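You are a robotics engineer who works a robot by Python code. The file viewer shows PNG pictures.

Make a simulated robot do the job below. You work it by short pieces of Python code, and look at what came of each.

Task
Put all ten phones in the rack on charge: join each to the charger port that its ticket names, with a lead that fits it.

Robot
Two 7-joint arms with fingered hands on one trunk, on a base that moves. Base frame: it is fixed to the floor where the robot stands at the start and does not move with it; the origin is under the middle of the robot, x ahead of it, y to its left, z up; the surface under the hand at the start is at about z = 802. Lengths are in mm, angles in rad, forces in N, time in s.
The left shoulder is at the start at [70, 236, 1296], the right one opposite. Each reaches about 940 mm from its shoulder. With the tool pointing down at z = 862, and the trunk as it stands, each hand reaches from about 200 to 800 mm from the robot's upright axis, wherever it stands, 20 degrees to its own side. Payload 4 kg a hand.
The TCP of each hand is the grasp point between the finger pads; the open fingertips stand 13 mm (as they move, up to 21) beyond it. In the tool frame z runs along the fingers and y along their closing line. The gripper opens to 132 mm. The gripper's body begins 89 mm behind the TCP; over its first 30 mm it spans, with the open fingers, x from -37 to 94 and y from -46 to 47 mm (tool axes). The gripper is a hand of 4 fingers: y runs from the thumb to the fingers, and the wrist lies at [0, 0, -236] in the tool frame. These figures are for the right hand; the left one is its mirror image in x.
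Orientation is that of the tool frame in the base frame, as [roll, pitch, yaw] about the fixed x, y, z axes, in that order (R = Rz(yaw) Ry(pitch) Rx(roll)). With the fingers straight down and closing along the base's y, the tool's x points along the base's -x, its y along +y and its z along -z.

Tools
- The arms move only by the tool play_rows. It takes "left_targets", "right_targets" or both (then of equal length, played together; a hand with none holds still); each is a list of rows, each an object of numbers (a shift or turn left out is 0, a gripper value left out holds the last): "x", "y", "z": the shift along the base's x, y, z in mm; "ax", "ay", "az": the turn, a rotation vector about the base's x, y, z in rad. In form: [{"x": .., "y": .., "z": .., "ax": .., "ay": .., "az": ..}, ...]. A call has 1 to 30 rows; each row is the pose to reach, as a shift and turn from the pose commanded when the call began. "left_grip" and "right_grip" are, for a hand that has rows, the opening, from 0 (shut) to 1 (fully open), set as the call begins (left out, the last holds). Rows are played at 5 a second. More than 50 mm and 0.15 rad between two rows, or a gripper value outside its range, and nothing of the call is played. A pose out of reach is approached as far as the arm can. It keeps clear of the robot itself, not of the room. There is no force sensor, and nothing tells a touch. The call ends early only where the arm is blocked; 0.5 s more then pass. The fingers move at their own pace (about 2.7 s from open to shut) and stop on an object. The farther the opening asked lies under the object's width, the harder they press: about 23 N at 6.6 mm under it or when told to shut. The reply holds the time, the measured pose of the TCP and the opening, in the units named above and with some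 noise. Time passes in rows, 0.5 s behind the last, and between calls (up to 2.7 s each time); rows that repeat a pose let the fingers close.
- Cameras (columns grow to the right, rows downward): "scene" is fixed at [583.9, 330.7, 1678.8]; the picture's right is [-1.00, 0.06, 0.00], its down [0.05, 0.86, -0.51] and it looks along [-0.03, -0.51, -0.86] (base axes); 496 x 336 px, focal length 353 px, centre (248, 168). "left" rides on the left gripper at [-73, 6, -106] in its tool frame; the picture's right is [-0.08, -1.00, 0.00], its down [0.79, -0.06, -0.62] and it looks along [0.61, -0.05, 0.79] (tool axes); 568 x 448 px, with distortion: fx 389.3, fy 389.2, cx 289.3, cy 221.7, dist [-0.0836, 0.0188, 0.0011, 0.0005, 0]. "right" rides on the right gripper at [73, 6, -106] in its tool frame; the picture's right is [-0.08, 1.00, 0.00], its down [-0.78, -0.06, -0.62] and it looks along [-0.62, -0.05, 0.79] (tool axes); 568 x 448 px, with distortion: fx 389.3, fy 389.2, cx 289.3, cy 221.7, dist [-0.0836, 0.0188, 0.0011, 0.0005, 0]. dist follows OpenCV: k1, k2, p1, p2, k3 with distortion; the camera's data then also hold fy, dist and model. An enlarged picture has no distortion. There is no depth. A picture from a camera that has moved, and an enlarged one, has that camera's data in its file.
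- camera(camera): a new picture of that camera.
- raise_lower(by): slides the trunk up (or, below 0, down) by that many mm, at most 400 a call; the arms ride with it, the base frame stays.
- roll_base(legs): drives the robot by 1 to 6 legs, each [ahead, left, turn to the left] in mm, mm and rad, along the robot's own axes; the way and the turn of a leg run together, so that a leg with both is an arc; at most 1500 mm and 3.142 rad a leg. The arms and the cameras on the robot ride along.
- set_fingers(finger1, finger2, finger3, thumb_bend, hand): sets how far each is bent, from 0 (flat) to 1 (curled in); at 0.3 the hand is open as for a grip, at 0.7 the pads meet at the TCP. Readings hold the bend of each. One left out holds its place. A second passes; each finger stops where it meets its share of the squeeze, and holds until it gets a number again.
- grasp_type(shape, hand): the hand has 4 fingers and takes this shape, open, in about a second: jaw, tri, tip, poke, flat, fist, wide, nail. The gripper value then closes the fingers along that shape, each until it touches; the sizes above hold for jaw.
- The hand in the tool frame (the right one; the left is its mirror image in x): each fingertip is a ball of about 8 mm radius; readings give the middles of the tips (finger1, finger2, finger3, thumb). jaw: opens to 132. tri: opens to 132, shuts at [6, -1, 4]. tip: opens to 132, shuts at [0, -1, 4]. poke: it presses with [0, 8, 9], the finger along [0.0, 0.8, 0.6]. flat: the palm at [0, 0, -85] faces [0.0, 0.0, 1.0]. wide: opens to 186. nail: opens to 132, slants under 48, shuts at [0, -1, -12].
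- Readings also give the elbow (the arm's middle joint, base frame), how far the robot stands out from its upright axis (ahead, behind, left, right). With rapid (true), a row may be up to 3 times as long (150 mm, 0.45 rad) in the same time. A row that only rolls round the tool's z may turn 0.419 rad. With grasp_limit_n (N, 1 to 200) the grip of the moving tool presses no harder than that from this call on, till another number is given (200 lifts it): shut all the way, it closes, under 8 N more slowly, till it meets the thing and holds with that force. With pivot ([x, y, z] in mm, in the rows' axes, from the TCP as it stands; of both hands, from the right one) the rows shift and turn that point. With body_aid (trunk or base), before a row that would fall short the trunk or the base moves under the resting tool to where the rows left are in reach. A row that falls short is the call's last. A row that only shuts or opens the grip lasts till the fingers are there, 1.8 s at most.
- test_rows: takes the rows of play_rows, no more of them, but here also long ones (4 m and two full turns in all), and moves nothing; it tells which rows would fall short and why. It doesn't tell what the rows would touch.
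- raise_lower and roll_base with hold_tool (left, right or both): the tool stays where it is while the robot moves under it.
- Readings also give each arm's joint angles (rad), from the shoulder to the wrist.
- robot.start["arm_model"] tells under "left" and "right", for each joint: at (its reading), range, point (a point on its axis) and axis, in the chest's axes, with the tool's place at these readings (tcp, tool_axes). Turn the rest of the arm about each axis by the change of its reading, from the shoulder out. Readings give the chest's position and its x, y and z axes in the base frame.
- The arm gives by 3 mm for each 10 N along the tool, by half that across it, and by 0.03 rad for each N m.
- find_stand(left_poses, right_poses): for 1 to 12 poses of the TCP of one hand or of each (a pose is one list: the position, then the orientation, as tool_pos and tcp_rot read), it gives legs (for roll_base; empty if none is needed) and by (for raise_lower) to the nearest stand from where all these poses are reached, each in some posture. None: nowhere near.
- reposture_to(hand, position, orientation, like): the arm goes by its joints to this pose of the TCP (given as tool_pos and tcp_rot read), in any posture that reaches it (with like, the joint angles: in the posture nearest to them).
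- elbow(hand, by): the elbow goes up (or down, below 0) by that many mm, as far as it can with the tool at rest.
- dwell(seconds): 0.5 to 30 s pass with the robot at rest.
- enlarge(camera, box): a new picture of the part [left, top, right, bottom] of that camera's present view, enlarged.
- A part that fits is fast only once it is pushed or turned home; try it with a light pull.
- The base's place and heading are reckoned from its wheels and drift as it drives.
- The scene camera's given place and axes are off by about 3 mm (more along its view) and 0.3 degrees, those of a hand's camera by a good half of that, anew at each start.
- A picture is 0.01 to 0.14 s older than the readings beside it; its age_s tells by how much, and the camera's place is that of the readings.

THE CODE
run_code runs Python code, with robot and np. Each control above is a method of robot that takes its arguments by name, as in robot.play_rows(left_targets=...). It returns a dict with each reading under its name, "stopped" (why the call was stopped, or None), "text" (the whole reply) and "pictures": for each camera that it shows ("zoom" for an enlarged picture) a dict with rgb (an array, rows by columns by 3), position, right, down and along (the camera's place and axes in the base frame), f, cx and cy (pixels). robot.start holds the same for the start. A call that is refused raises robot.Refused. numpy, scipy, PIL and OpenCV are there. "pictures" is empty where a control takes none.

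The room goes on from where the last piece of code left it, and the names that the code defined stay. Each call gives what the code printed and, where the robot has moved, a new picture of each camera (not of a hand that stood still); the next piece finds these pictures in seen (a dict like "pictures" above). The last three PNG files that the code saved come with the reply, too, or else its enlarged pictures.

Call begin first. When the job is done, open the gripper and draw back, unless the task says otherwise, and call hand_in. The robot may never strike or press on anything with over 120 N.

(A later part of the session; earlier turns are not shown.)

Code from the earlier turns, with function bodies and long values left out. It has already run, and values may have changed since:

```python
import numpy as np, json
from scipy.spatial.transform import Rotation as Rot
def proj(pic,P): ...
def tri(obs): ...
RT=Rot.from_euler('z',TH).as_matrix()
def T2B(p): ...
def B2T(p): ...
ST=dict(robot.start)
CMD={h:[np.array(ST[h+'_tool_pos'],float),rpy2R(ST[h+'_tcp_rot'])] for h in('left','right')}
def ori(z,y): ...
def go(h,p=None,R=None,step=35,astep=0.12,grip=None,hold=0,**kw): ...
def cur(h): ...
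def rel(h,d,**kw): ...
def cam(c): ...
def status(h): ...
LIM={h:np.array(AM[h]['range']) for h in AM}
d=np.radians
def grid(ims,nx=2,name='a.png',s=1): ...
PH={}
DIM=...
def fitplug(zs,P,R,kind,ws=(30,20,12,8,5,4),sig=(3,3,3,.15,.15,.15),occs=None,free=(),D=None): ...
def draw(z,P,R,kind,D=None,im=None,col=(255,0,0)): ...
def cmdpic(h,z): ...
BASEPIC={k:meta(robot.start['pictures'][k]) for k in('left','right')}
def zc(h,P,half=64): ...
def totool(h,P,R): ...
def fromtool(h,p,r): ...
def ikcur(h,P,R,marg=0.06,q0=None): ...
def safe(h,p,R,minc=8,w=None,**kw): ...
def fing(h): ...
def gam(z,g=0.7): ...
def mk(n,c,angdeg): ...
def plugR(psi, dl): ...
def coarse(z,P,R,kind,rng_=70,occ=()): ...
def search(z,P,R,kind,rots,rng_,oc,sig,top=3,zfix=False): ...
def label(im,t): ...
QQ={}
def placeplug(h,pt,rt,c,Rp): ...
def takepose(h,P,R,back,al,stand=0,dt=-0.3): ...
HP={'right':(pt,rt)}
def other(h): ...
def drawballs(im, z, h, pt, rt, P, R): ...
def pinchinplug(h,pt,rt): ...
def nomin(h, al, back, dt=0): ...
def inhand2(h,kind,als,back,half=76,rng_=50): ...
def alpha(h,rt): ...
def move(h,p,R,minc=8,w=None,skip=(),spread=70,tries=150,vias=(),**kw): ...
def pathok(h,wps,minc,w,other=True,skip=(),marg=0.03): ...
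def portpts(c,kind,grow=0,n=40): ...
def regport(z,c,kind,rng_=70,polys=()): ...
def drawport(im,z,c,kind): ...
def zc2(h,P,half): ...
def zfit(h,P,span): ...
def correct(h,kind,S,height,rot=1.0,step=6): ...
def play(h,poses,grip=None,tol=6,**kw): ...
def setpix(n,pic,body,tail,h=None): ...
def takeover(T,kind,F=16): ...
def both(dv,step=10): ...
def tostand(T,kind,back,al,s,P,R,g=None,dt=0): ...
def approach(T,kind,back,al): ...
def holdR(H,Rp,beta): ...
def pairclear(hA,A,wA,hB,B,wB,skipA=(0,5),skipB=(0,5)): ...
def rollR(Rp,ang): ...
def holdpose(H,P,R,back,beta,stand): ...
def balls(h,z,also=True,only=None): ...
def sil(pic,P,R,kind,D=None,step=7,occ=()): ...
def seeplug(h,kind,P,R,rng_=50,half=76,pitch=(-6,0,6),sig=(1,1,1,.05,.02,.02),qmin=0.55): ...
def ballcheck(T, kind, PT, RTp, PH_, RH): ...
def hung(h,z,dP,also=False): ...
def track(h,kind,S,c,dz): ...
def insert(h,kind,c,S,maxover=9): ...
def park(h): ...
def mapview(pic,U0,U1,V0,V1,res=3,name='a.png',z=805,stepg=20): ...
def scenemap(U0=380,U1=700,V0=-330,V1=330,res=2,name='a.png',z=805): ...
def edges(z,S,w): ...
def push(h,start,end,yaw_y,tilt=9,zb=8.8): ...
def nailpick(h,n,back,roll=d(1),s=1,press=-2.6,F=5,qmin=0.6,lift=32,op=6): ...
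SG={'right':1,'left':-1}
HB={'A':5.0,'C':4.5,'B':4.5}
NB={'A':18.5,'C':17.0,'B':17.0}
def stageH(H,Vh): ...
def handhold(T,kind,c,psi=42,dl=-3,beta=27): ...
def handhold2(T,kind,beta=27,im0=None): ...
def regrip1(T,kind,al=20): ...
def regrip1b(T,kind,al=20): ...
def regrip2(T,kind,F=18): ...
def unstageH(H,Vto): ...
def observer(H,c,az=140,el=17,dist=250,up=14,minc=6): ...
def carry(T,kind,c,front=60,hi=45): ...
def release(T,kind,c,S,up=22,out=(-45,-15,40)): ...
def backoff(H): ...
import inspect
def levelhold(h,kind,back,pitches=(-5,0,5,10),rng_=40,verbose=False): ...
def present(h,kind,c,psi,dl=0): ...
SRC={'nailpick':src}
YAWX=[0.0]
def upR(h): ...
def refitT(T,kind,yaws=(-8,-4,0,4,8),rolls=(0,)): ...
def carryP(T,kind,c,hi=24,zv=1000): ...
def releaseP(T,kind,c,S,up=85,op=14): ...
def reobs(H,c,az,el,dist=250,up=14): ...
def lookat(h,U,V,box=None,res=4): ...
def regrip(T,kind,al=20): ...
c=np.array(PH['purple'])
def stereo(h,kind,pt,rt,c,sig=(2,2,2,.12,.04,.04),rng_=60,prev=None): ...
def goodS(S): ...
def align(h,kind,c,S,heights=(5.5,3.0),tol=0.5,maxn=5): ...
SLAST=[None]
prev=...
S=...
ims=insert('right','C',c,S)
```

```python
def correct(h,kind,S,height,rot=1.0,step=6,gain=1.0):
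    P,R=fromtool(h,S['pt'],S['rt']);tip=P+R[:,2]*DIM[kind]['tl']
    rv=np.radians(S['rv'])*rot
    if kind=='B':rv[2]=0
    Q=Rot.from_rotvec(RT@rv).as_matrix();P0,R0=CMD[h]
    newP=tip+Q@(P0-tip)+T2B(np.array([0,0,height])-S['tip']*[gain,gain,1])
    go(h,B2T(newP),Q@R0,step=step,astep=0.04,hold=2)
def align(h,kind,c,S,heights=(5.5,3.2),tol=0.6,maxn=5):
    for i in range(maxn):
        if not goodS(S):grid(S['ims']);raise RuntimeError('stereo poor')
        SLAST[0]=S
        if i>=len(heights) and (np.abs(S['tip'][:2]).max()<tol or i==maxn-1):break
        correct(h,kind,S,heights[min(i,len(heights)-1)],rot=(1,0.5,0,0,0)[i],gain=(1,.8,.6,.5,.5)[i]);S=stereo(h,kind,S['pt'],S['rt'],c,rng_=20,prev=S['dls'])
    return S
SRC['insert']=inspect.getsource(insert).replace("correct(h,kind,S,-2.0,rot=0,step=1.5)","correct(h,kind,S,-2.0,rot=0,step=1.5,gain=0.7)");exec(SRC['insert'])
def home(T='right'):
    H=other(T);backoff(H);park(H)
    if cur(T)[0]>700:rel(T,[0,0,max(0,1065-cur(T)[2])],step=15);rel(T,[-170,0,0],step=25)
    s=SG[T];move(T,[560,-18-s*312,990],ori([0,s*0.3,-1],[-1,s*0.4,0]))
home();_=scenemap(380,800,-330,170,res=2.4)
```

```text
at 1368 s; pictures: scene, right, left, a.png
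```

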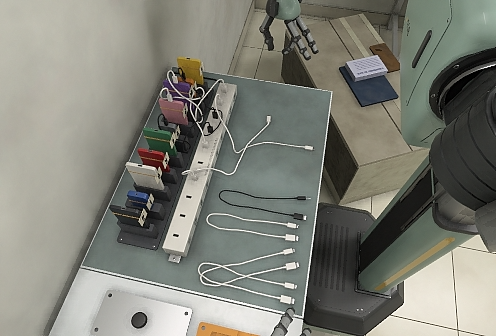

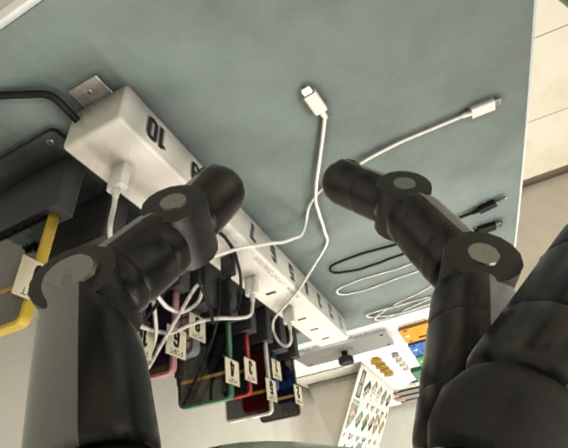

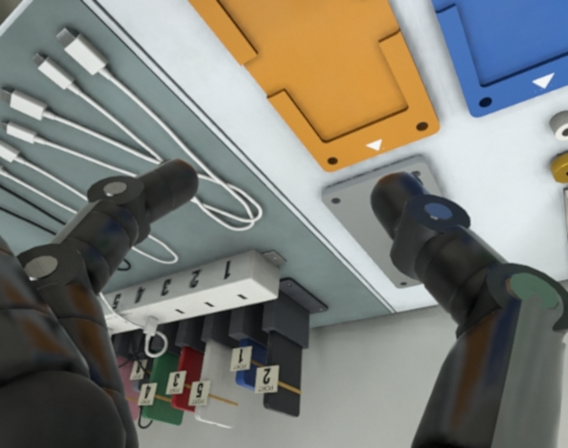

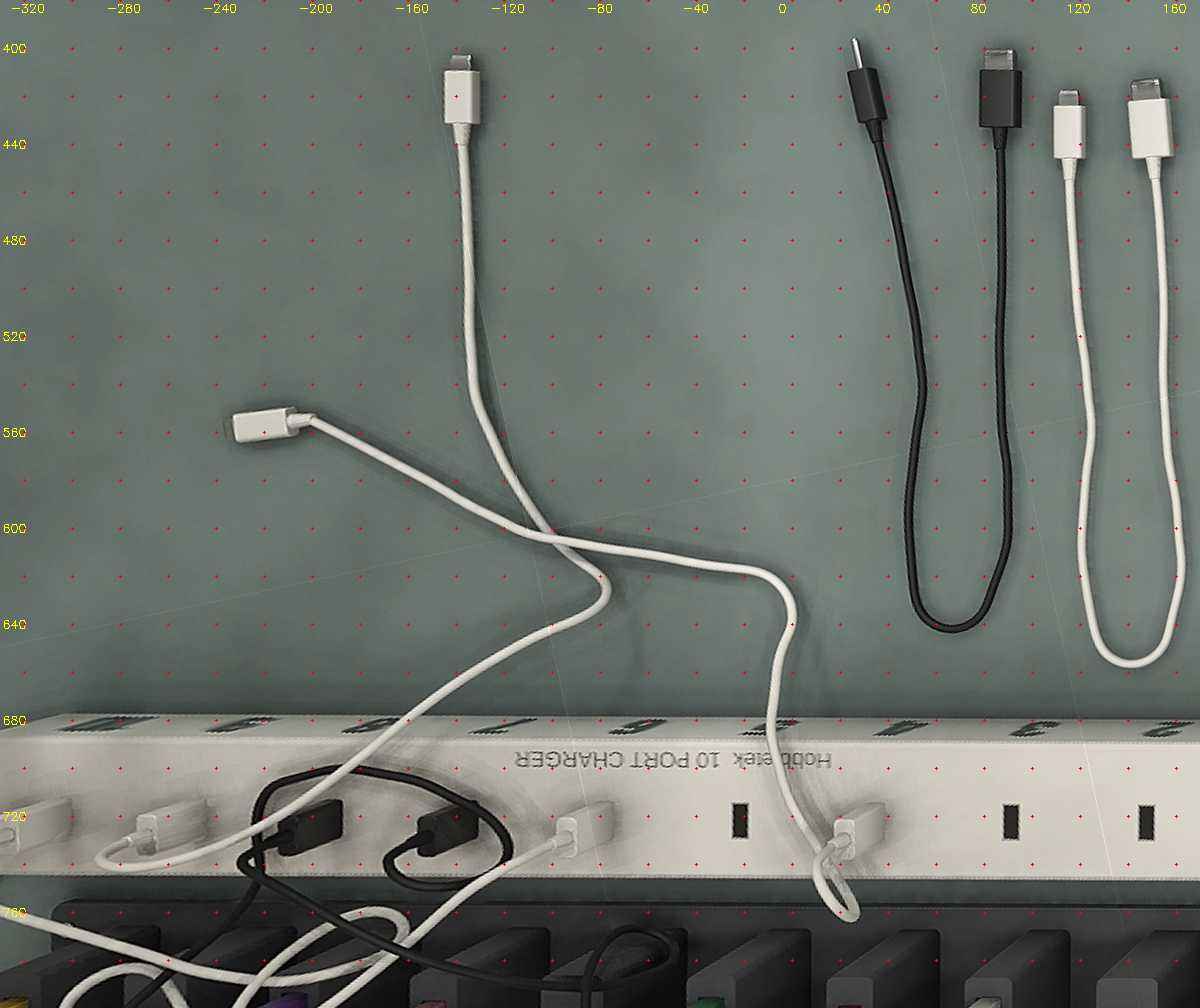

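```python
def seeroll(h,kind,P,R,rng_=60,qmin=0.5):
    z=zc(h,P+R@[0,0,-7],68);oc=balls(h,z);out=[]
    for r in(0,-10,10,-20,20):
        P1,R1,q=search(z,P,R,kind,[(a,0,r) for a in(-8,-4,0,4,8)],rng_,oc,(1,1,1,.05,.02,.06),top=2);out.append((q-0.003*abs(r),P1,R1,q))
        if q>0.76:break
    _,P1,R1,q=max(out,key=lambda o:o[0]);im=draw(z,P1,R1,kind,im=gam(z,0.8));QQ['hand']=q
    print('seeroll',h,'shift',R.T@(P1-P),'turn',np.degrees(Rot.from_matrix(R.T@R1).as_rotvec()).round(1),'q',np.round([o[3] for o in out],2))
    if q<qmin:grid([im],1);raise RuntimeError('poor fit')
    return P1,R1,im
def handhold2(T,kind,beta=27,im0=None):
    H=other(T);P,R=fromtool(T,*HP[T]);b=HB[kind]
    p,Rh=holdpose(H,P,R,b,beta,85);move(H,p,Rh)
    p,Rh=holdpose(H,P,R,b,beta,22);go(H,p,Rh,step=15,hold=2)
    P,R,im0=seeroll(H,kind,P,R)
    p,Rh=holdpose(H,P,R,b,beta,0);go(H,p,Rh,step=6,astep=0.06,hold=2,grip=(DIM[kind]['t']+12)/132)
    P,R,im1=seeplug(H,kind,P,R,rng_=24,pitch=(0,),qmin=0.45)
    p,Rh=holdpose(H,P,R,b,beta,0)
    if np.linalg.norm(p-cur(H))>0.9:go(H,p,Rh,step=4,hold=2)
    HP[H]=totool(H,P,R);print(fing(T));return [im0,im1]
def pickhand(T,n,c,back=None,press=-3.1,qmin=0.55,**kw):
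    kind=n[-1];H=other(T);stageH(H,c[1])
    a=nailpick(T,n,back or NB[kind],press=press,qmin=qmin,**kw);grid(a,name='b.png')
    im0=present(T,kind,c,SG[T]*42,-3)
    if QQ['hand']<0.5:grid([im0]);raise RuntimeError('poor hold')
    return handhold2(T,kind,27,im0)
mk('2C',(556,-221),274)
grid(pickhand('right','2C',[510,-70,945],back=16.3))
```

```text
2C c=[ 557.026 -220.06   804.664] ang=277.2 q 0.80
2C c=[ 557.512 -218.646  804.965] ang=277.1 q 0.79
press [-0.51  -0.764  1.988]
f[-0.6, 11.4, -10.9] t[-0.5, -15.2, -13.4] s[-23.4, 96.0, -6.6] w8.7 b[0.08, 0.73, 0.07, 0.9]
f[-0.6, 11.4, -10.9] t[-0.5, -15.2, -13.4] s[-23.4, 91.1, -2.8] w8.6 b[0.17, 0.73, 0.12, 0.9]
level [16.37  -0.816 -3.746] a [0.998 0.009 0.055] w [ 0.005 -0.998  0.065] q [0.54 0.58 0.7 ]
[array([-12.746,   5.392, -17.23 ]), array([ 13.635,   9.61 , -17.506])]
level [17.59  -0.846 -2.78 ] a [1.    0.005 0.027] w [ 0.003 -0.999  0.054] q [0.63 0.64 0.67]
seeroll left shift [ 0.176 -1.837 -0.198] turn [ -0.7  -0.1 -10.8] q [0.5  0.84]
see left shift(w,t,a) [0.336 0.597 0.212] turn [-0.  -0.2  0.9] depth 0.2 q 0.61 pinch [-0.641  0.068 -4.913]
f[0.4, 10.2, -10.5] t[0.2, -14.2, -12.8] s[-23.4, 91.1, -2.8] w6.0 b[0.22, 0.74, 0.12, 0.9]
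at 1398 s; pictures: scene, right, left, b.png, a.png
```

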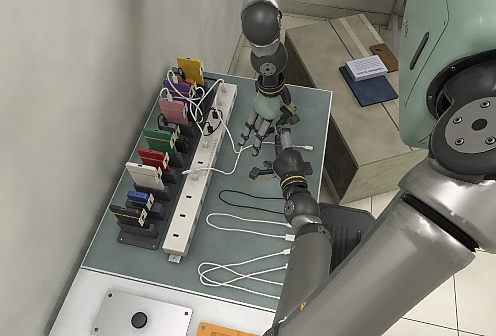

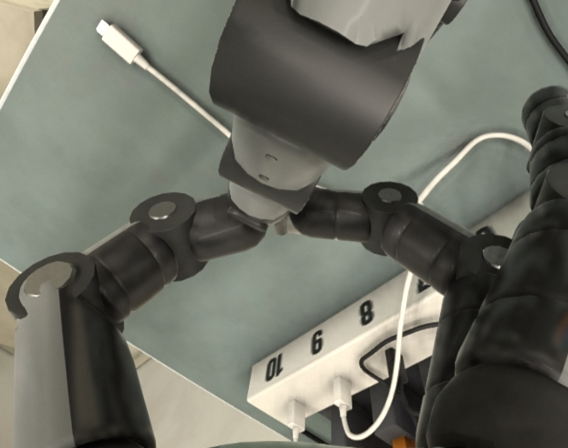

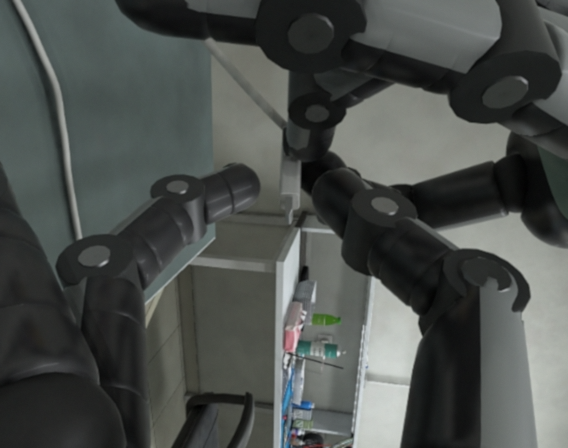

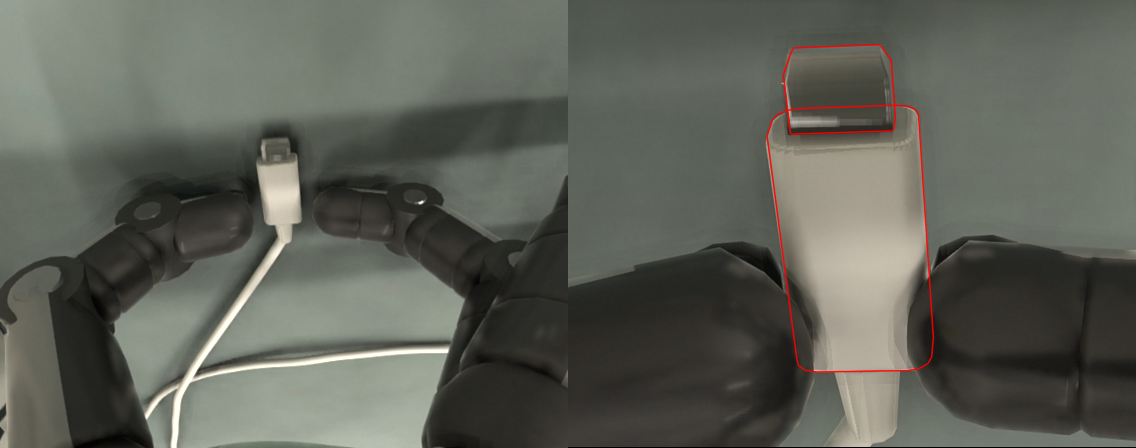

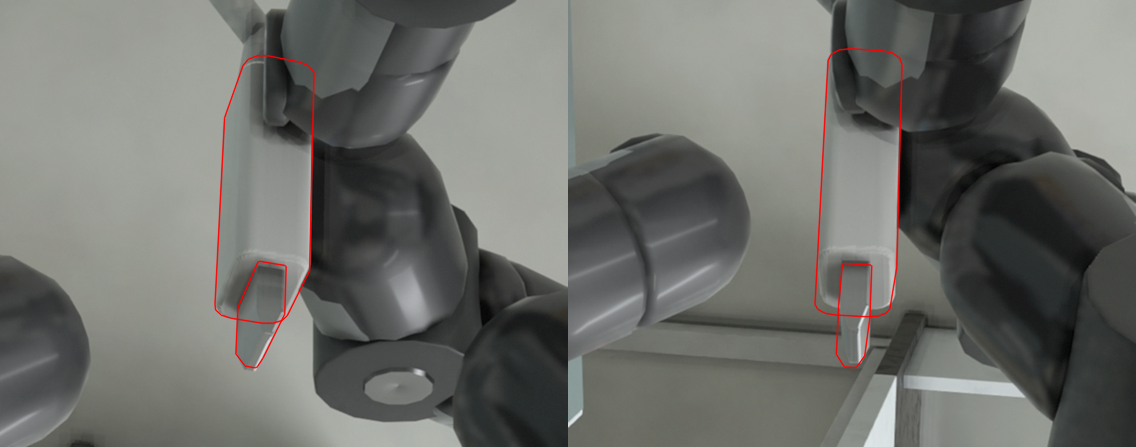

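```python
grid(regrip('right','C',20))
```

```text
H f[0.2, 6.3, 4.3] t[-0.6, -13.0, 2.4] s[22.9, 77.8, 3.7] w5.7 b[0.25, 0.71, 0.26, 0.67]
H sees 0.71 [0.252 1.576 0.059] [-1.2 -0.3  0.8]
T sees 0.93 [-0.459  0.19   0.465] [ 0.  -0.7  0.1]
see right shift(w,t,a) [ 0.198 -0.435  0.077] turn [-0.  -0.2  0.1] depth 0.4 q 0.94 pinch [  0.309   0.209 -14.809]
ballcheck (score,along ray,t) [[1.16, 0.8, -0.4], [0.68, 4.6, -3.09]]
  off [ 0.21   0.213 -0.389]
T f[0.1, 10.8, 5.6] t[-0.3, -13.1, 2.6] s[-23.1, 87.5, 0.2] w8.1 b[0.16, 0.69, 0.16, 0.68]
see left shift(w,t,a) [-0.751 -0.101 -1.454] turn [0.4 0.2 0.5] depth 0.2 q 0.77 pinch [-13.384  -1.356  23.747]
see right shift(w,t,a) [-0.58  -0.454 -0.05 ] turn [0.3 2.3 0.2] depth 0.3 q 0.70 pinch [  1.786   0.443 -14.794]
alpha 19.248630012895624
refit [0.59 0.69 0.58] [-0.   0.4  0.4] pinch [  1.853   0.494 -14.821] alpha 19.3
at 1421 s; pictures: scene, right, left, a.png
```

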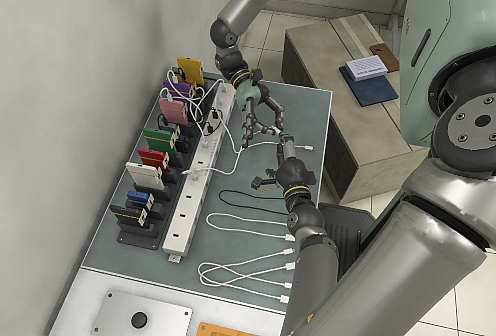

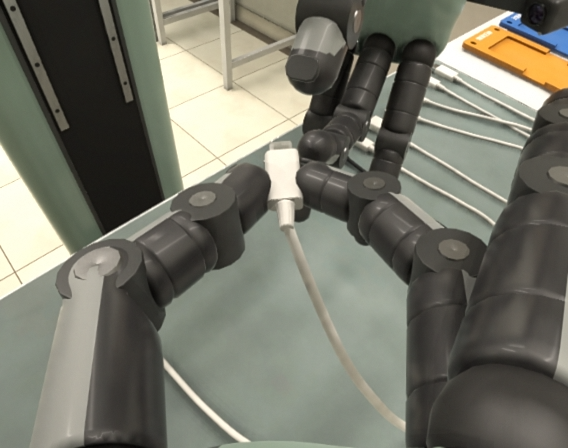

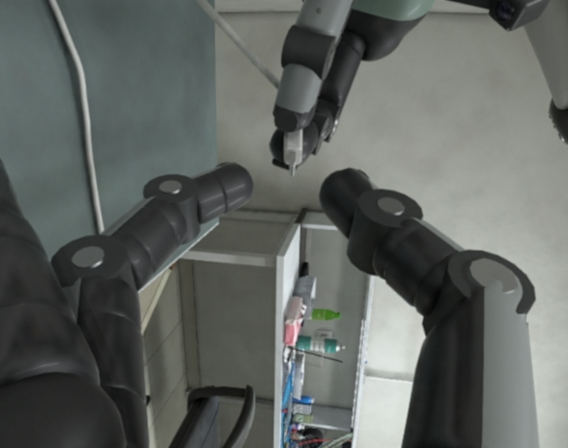

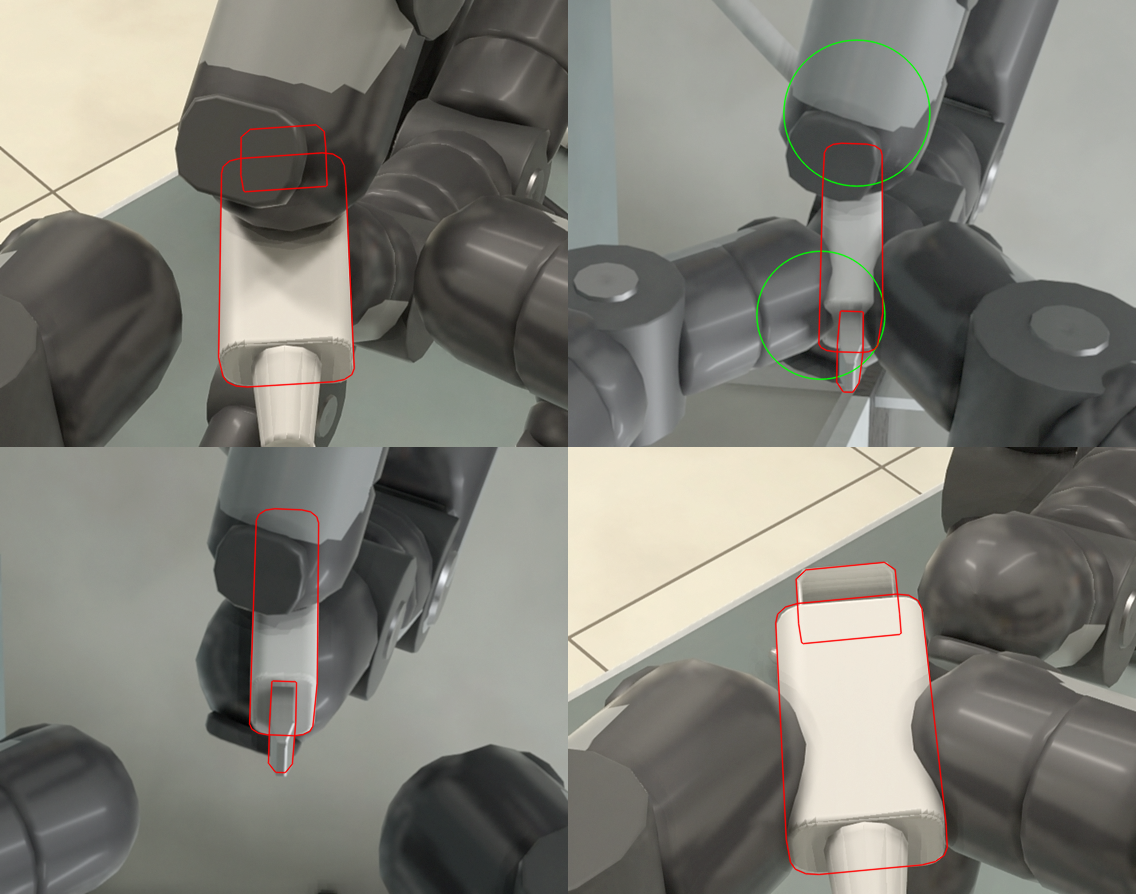

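```python
c=np.array(PH['green'])
unstageH('left',c[1]);carryP('right','C',c,zv=1010);observer('left',c,az=143,el=18)
S=stereo('right','C',*HP['right'],c,rng_=50);grid(S['ims'])
```

```text
clear (np.float64(37.6), 'green', 1)
tip-port [ 1.056  1.139 10.455] turn(U,V,Z) [ 0.9 -0.2  0.1] q 0.24 [0.95 0.84 0.62 0.34] [3.77, 3.77]
at 1442 s; pictures: scene, right, left, a.png
```

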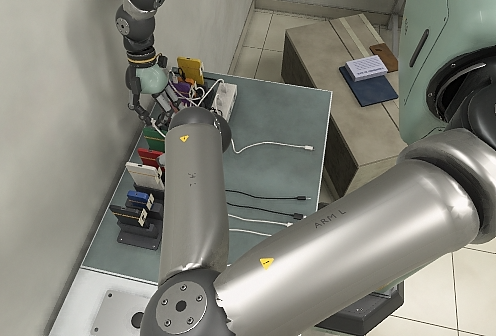

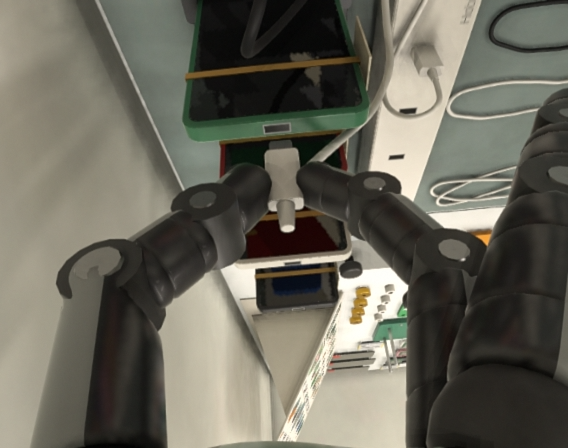

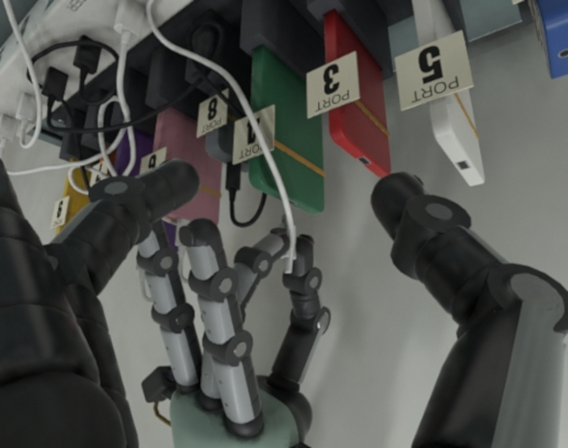

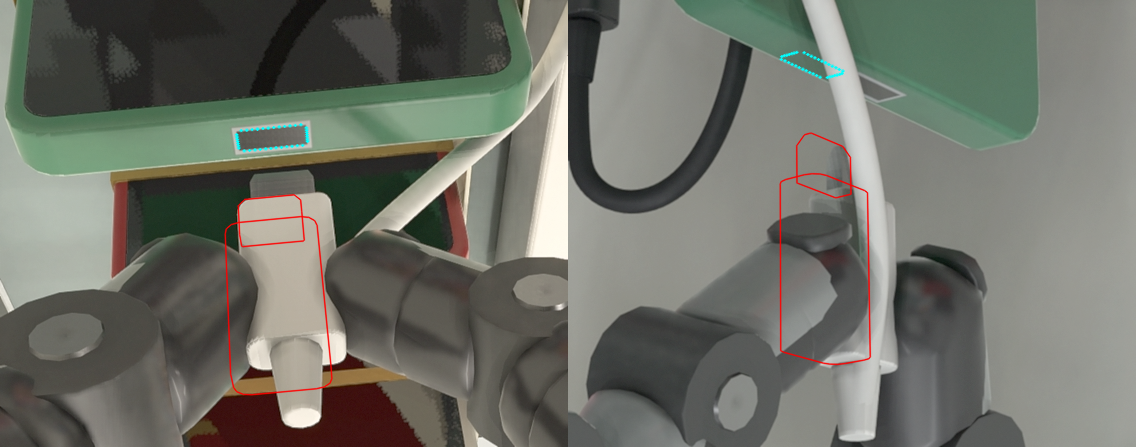

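```python
backoff('left');rel('left',[-40,60,20],step=25)
rel('right',[0,0,30],step=10);rel('right',[-150,0,0],step=15)
status('right');print(LIM['right'] if isinstance(LIM,dict) else LIM)
for sgn in(1,-1):
    q=np.array(ST['right_joint angles']);res=[]
    for yw in range(0,181,15):
        YAWX[0]=d(sgn*yw);p,Rr=placeplug('right',*HP['right'],[665,-2,1010],upR('right'));q,ok=ikcur('right',T2B(p),Rr,0.03,q);res.append(int(ok))
    p,Rr=placeplug('right',*HP['right'],c,upR('right'));q2,ok=ikcur('right',T2B(p),Rr,0.03,q)
    print(sgn,res,np.round(q,2),ok,np.round(q2,2))
YAWX[0]=0
grid([gam(zc('right',fromtool('right',*HP['right'])[0],140)),gam(zc('left',fromtool('right',*HP['right'])[0],100))])
```

```text
right T [ 661.806   -4.308 1028.9  ] cmd [ 663.045   -3.4   1029.349] z [-0.044  0.33  -0.943] y [-0.999 -0.004  0.045] w 7.5 q [1.868, 0.353, -2.131, 1.861, -0.723, 0.209, -0.044] elb [ 577.772 -349.933 1458.7  ]
[[-1.152  2.967]
 [-0.401  2.566]
 [-2.566  2.566]
 [ 0.035  2.513]
 [-1.466  1.466]
 [-2.007  2.007]
 [-3.002  3.002]]
1 [1, 1, 1, 1, 1, 1, 1, 1, 1, 0, 0, 1, 1] [ 2.06 -0.37 -2.37  1.53 -0.97  0.54 -2.94] False [ 1.92 -0.37 -2.54  1.26 -0.87  0.47 -2.97]
-1 [1, 1, 1, 1, 1, 1, 1, 1, 1, 1, 1, 1, 0] [ 1.79 -0.25 -2.09  1.28 -1.44  0.34  2.97] False [ 1.54 -0.37 -2.14  0.57 -1.44  0.22  2.52]
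at 1447 s; pictures: scene, right, left, a.png
```

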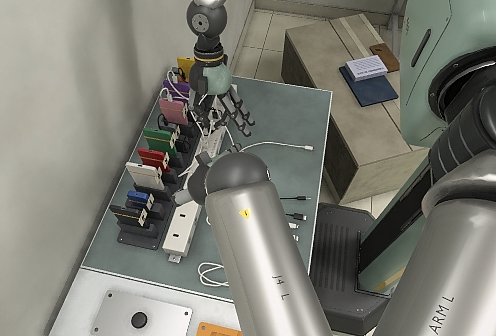

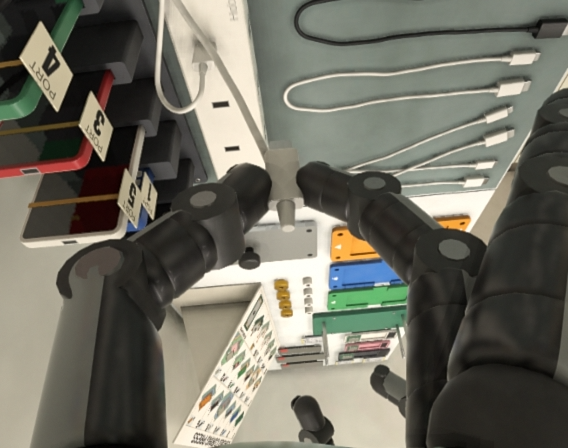

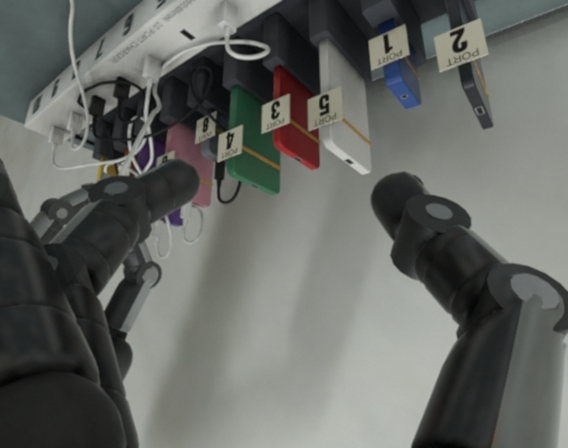

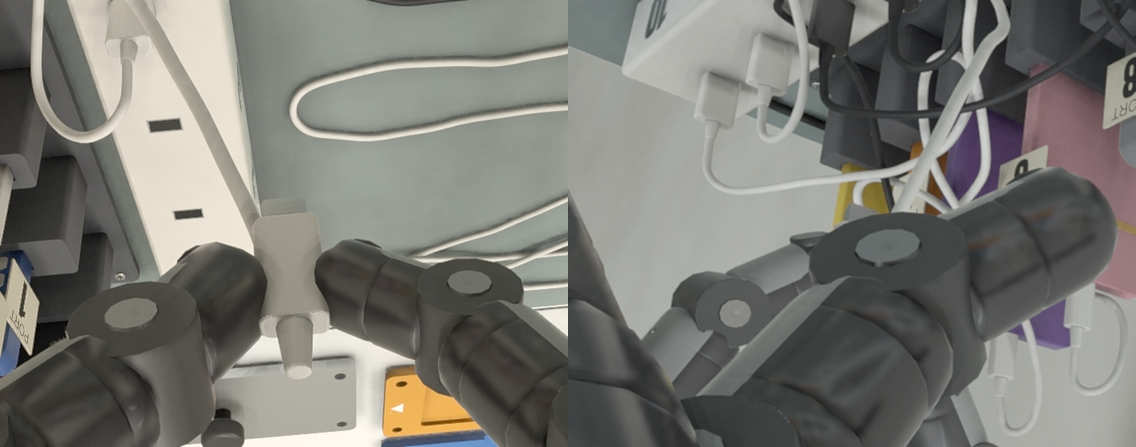

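```python
stageH('left',-20)
Rp=plugR(d(42),d(-3));p,Rr=placeplug('right',*HP['right'],[520,-60,975],Rp);move('right',p,Rr,step=14,astep=0.08,hold=2,spread=25)
ims=[label(cam('right')['rgb'].copy(),'0')]
for r in(45,90,45,0,-45,-90):
    p,Rr=placeplug('right',*HP['right'],[520,-60,975],Rp@Rot.from_euler('z',d(r)).as_matrix())
    try:
        safe('right',p,Rr,step=14,astep=0.12,hold=3)
        if r!=45 or len(ims)==1:ims.append(label(cam('right')['rgb'].copy(),str(r)))
    except RuntimeError as e:print(r,e)
grid(ims,3,s=0.8)
```

```text
90 clearance (np.float64(-33.6), 'purple', 14)
at 1467 s; pictures: scene, right, left, a.png
```

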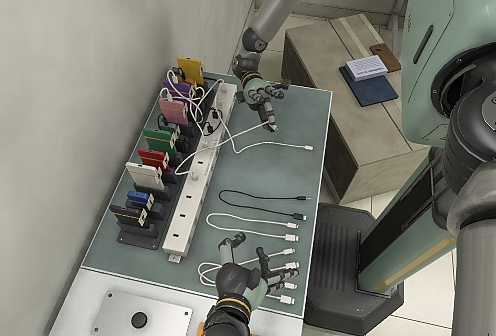

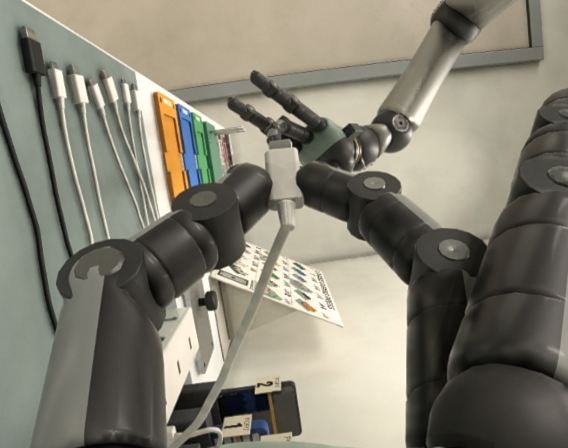

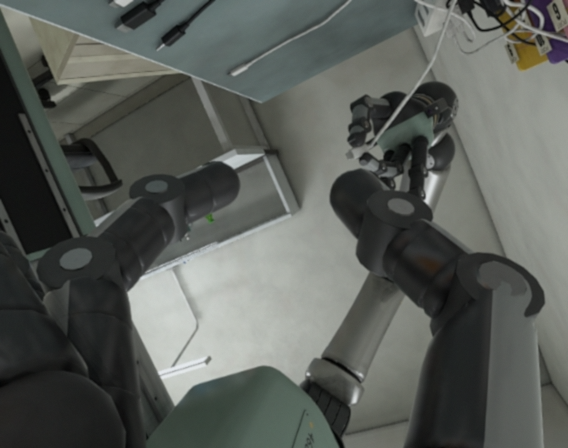

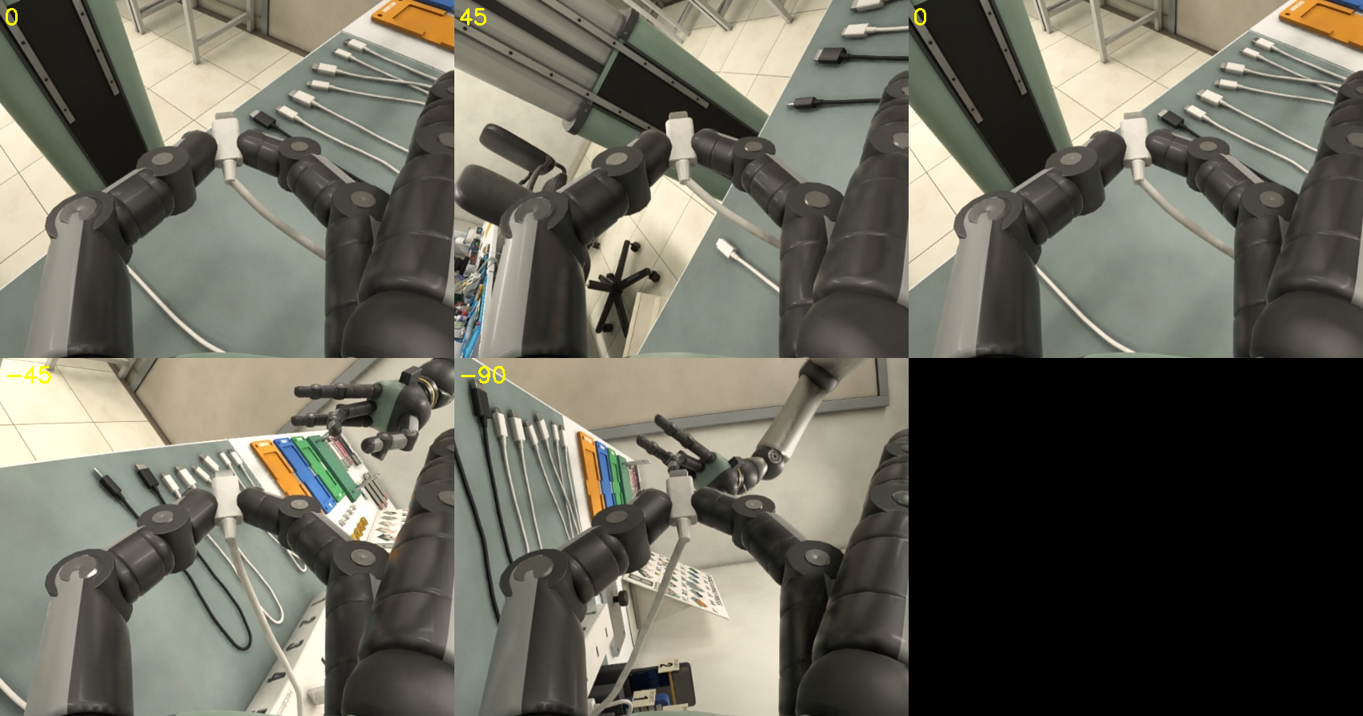

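```python
p,Rr=placeplug('right',*HP['right'],[520,-60,975],Rp);safe('right',p,Rr,step=14,astep=0.12)
move('left',[570,198,1000],ori([0.2,-0.6,-1],[-0.9,-0.4,0]),grip=0.45,w=60)
carryP('right','C',c,zv=1010);observer('left',c,az=128,el=18)
S=stereo('right','C',*HP['right'],c,rng_=50);grid(S['ims'])
```

```text
clear (np.float64(37.6), 'green', 1)
tip-port [-2.157 -2.594  9.058] turn(U,V,Z) [-0.3  0.7  0.2] q 0.20 [0.91 1.   0.69 0.34] [1.33, 1.33]
at 1488 s; pictures: scene, right, left, a.png
```

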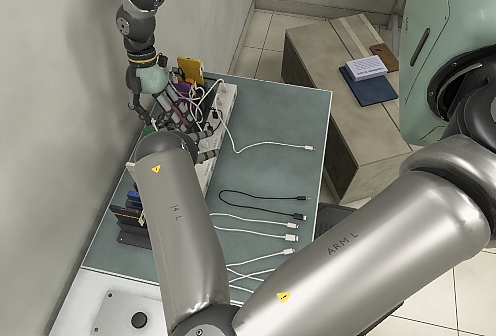

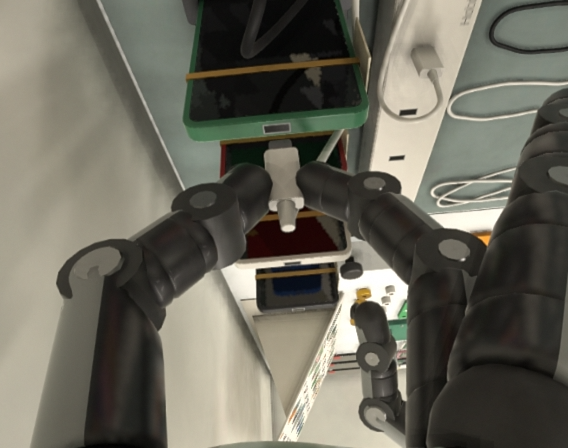

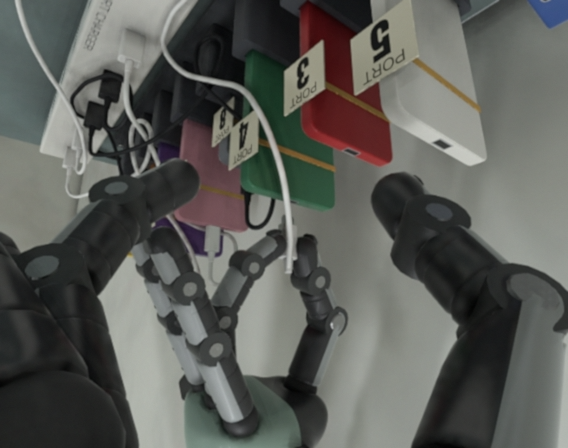

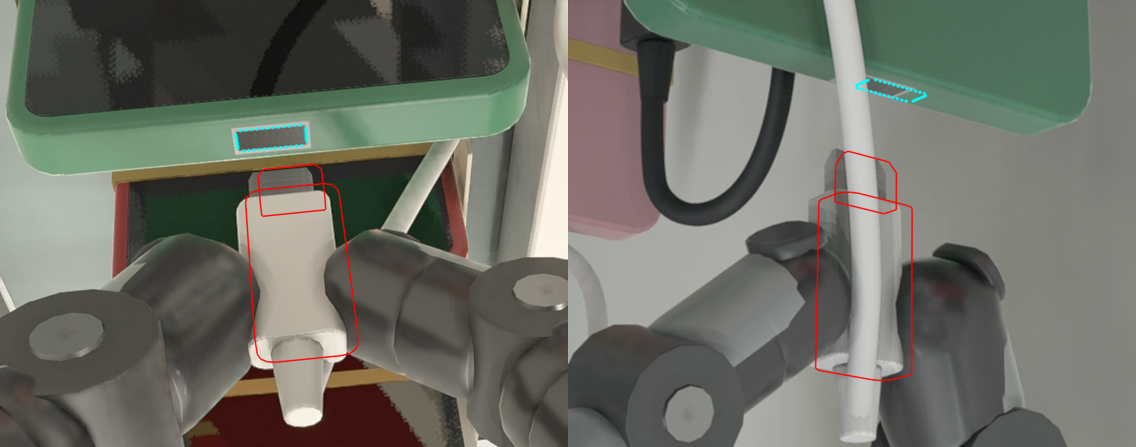

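```python
reobs('left',c,151,18)
S=stereo('right','C',*HP['right'],c,rng_=40);grid(S['ims'])
```

```text
tip-port [-0.801 -2.595  9.513] turn(U,V,Z) [1.3 1.1 0.6] q 0.63 [0.93 0.97 0.53 1.  ] [0.07, 0.07]
at 1490 s; pictures: scene, left, a.png
```

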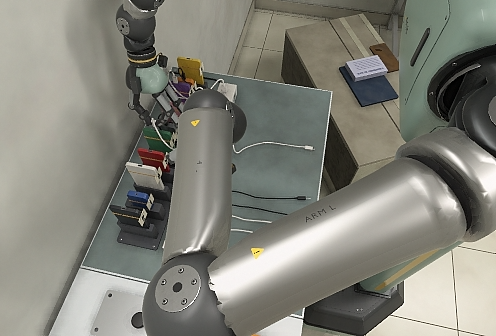

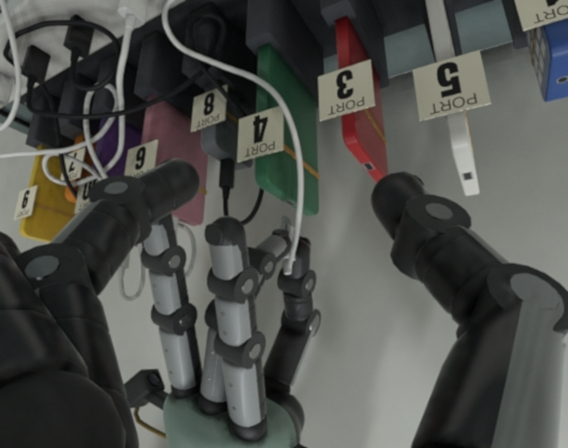

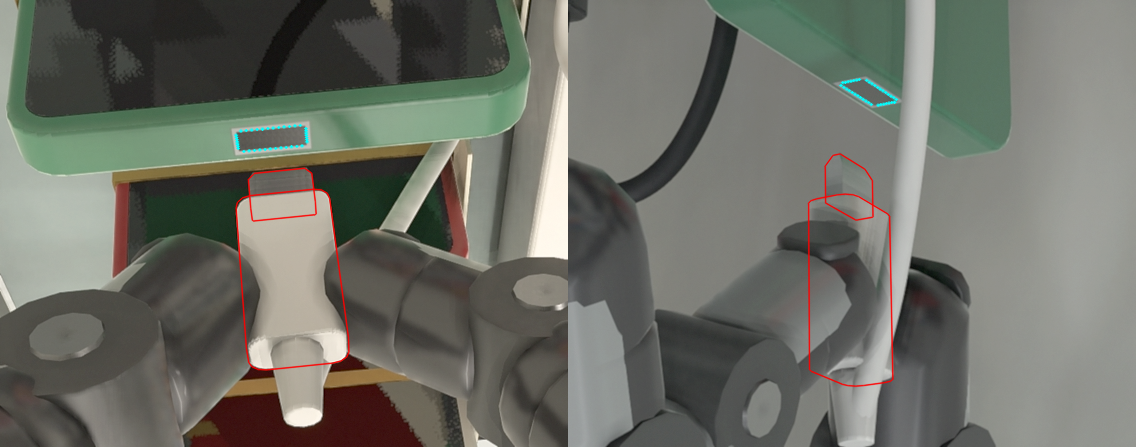

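```python
S=align('right','C',c,S);ims=insert('right','C',c,S,maxover=8);grid(S['ims']+[ims[0],ims[-1]])
```

```text
tip-port [0.297 0.109 5.332] turn(U,V,Z) [ 0.7 -0.1  0. ] q 0.68 [0.7  0.97 0.6  1.  ] [0.0, 0.0]
tip-port [-0.354 -0.169  3.796] turn(U,V,Z) [-0.6  0.1 -0.1] q 0.63 [0.75 0.71 0.6  1.  ] [0.09, 0.09]
gap [0.047 0.179 5.514] tilt [0.1 1.3] q 0.57 give [-0.429  0.088  0.814] 7.4
gap [0.057 0.208 4.738] tilt [0.1 0.1] q 0.48 give [-0.174 -0.744  3.014] 7.4
gap [0.007 0.048 1.091] tilt [-0.1 -0.1] q 0.51 give [-1.444 -1.405  2.314] 7.7
gap [0.017 0.079 1.936] tilt [-0.2 -2.4] q 0.43 give [0.429 0.459 5.414] 7.8
gap [0.015 0.061 1.884] tilt [ 0.  -0.1] q 0.40 give [-0.924  1.755  2.314] 7.8
gap [0.001 0.003 0.114] tilt [0.  0.7] q 0.38 give [-0.097  0.634  4.114] 7.9
gap [0.011 0.044 1.625] tilt [0.1 0.6] q 0.35 give [0.096 0.687 5.614] 8.2
STUCK
cmd gap -7.699999999999999 lat [ 0.    -0.247]
at 1497 s; pictures: scene, right, a.png
```

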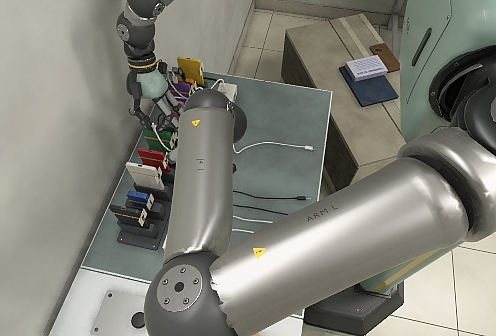

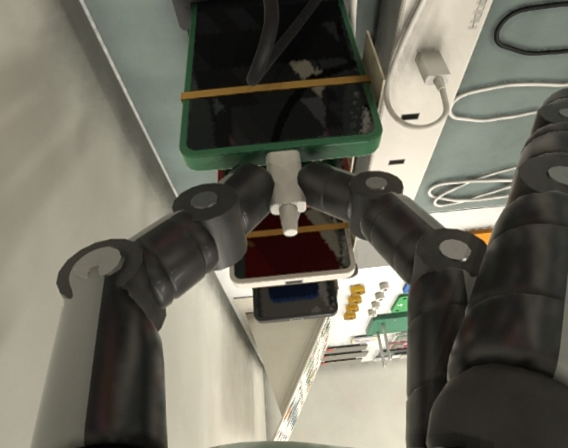

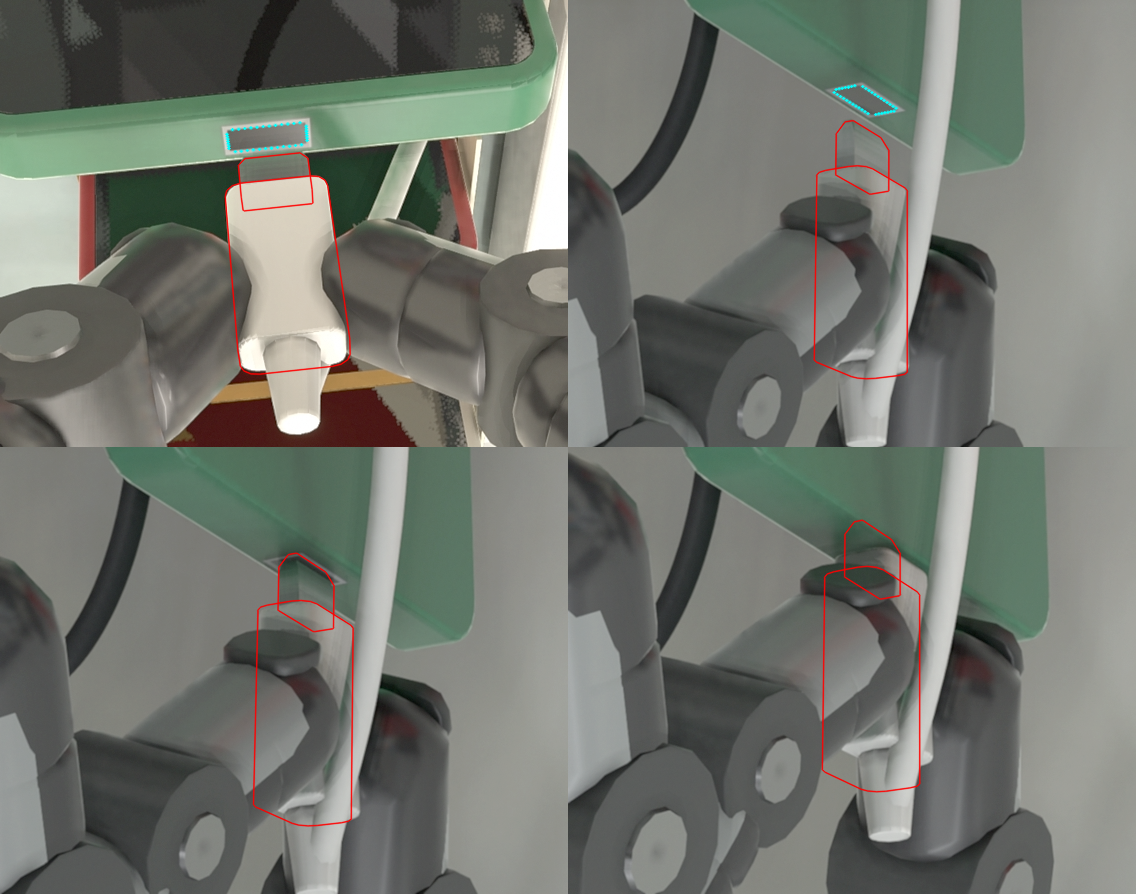

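```python
grid(releaseP('right','C',c,S))
```

```text
at 1503 s; pictures: scene, right, a.png
```

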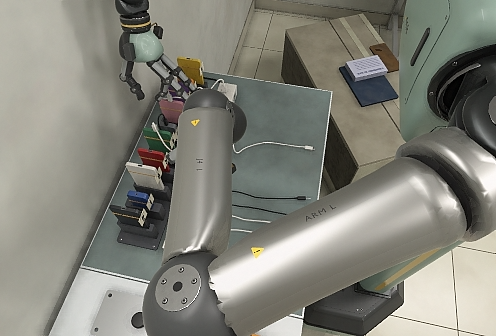

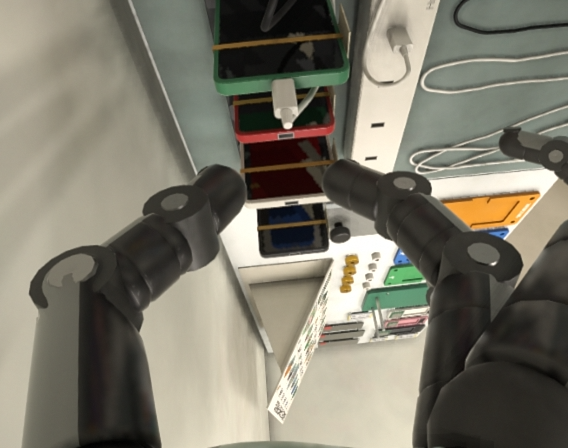

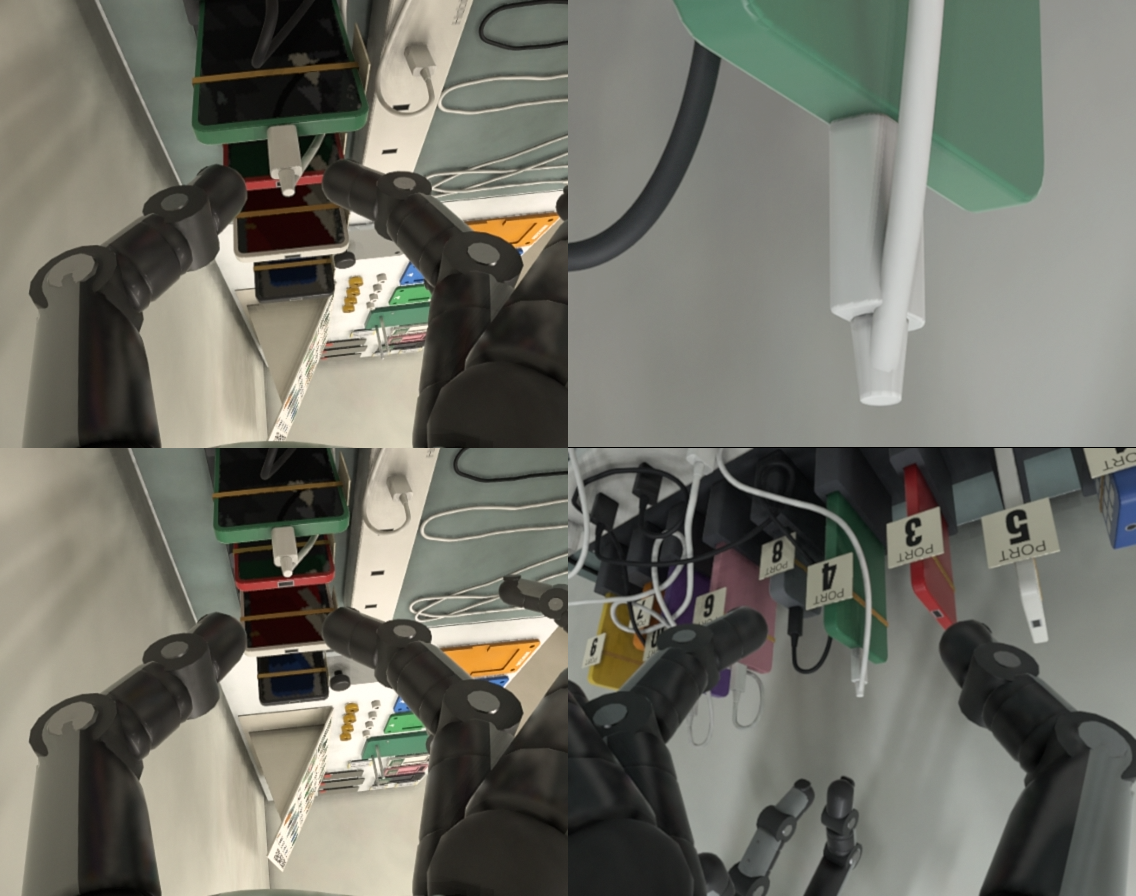

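```python
home();_=scenemap(380,800,-330,330,res=1.9,name='c.png')
mk('4C',(420,-138),181)
grid(pickhand('right','4C',[530,-150,945],back=16.3))
```

```text
4C c=[ 422.308 -136.88   804.813] ang=180.0 q 0.87
4C c=[ 422.586 -136.898  804.867] ang=180.0 q 0.84
press [-1.579 -1.641  2.588]
f[0.4, 10.7, -10.8] t[0.0, -15.0, -13.4] s[-23.1, 95.7, -6.1] w8.2 b[0.08, 0.73, 0.07, 0.9]
f[-0.5, 10.3, -10.4] t[-0.4, -13.9, -12.4] s[-23.1, 92.1, -3.3] w7.3 b[0.13, 0.74, 0.11, 0.9]
level [16.37  -1.044 -3.58 ] a [ 0.999 -0.009  0.053] w [-0.011 -0.999  0.039] q [0.7  0.72 0.76]
[array([-11.42 ,   5.458, -17.308]), array([ 12.68 ,   8.422, -17.105])]
level [13.872 -3.967 -6.221] a [1.    0.004 0.   ] w [ 0.004 -1.    -0.001] q [0.01 0.01 0.  ]
Traceback (most recent call last):
  File "code181", line 3, in <module>
    grid(pickhand('right','4C',[530,-150,945],back=16.3))
         ~~~~~~~~^^^^^^^^^^^^^^^^^^^^^^^^^^^^^^^^^^^^^^^
  File "code172", line 24, in pickhand
    if QQ['hand']<0.5:grid([im0]);raise RuntimeError('poor hold')
                                  ^^^^^^^^^^^^^^^^^^^^^^^^^^^^^^^
RuntimeError: poor hold
at 1535 s; pictures: scene, right, left, c.png, b.png, a.png
```

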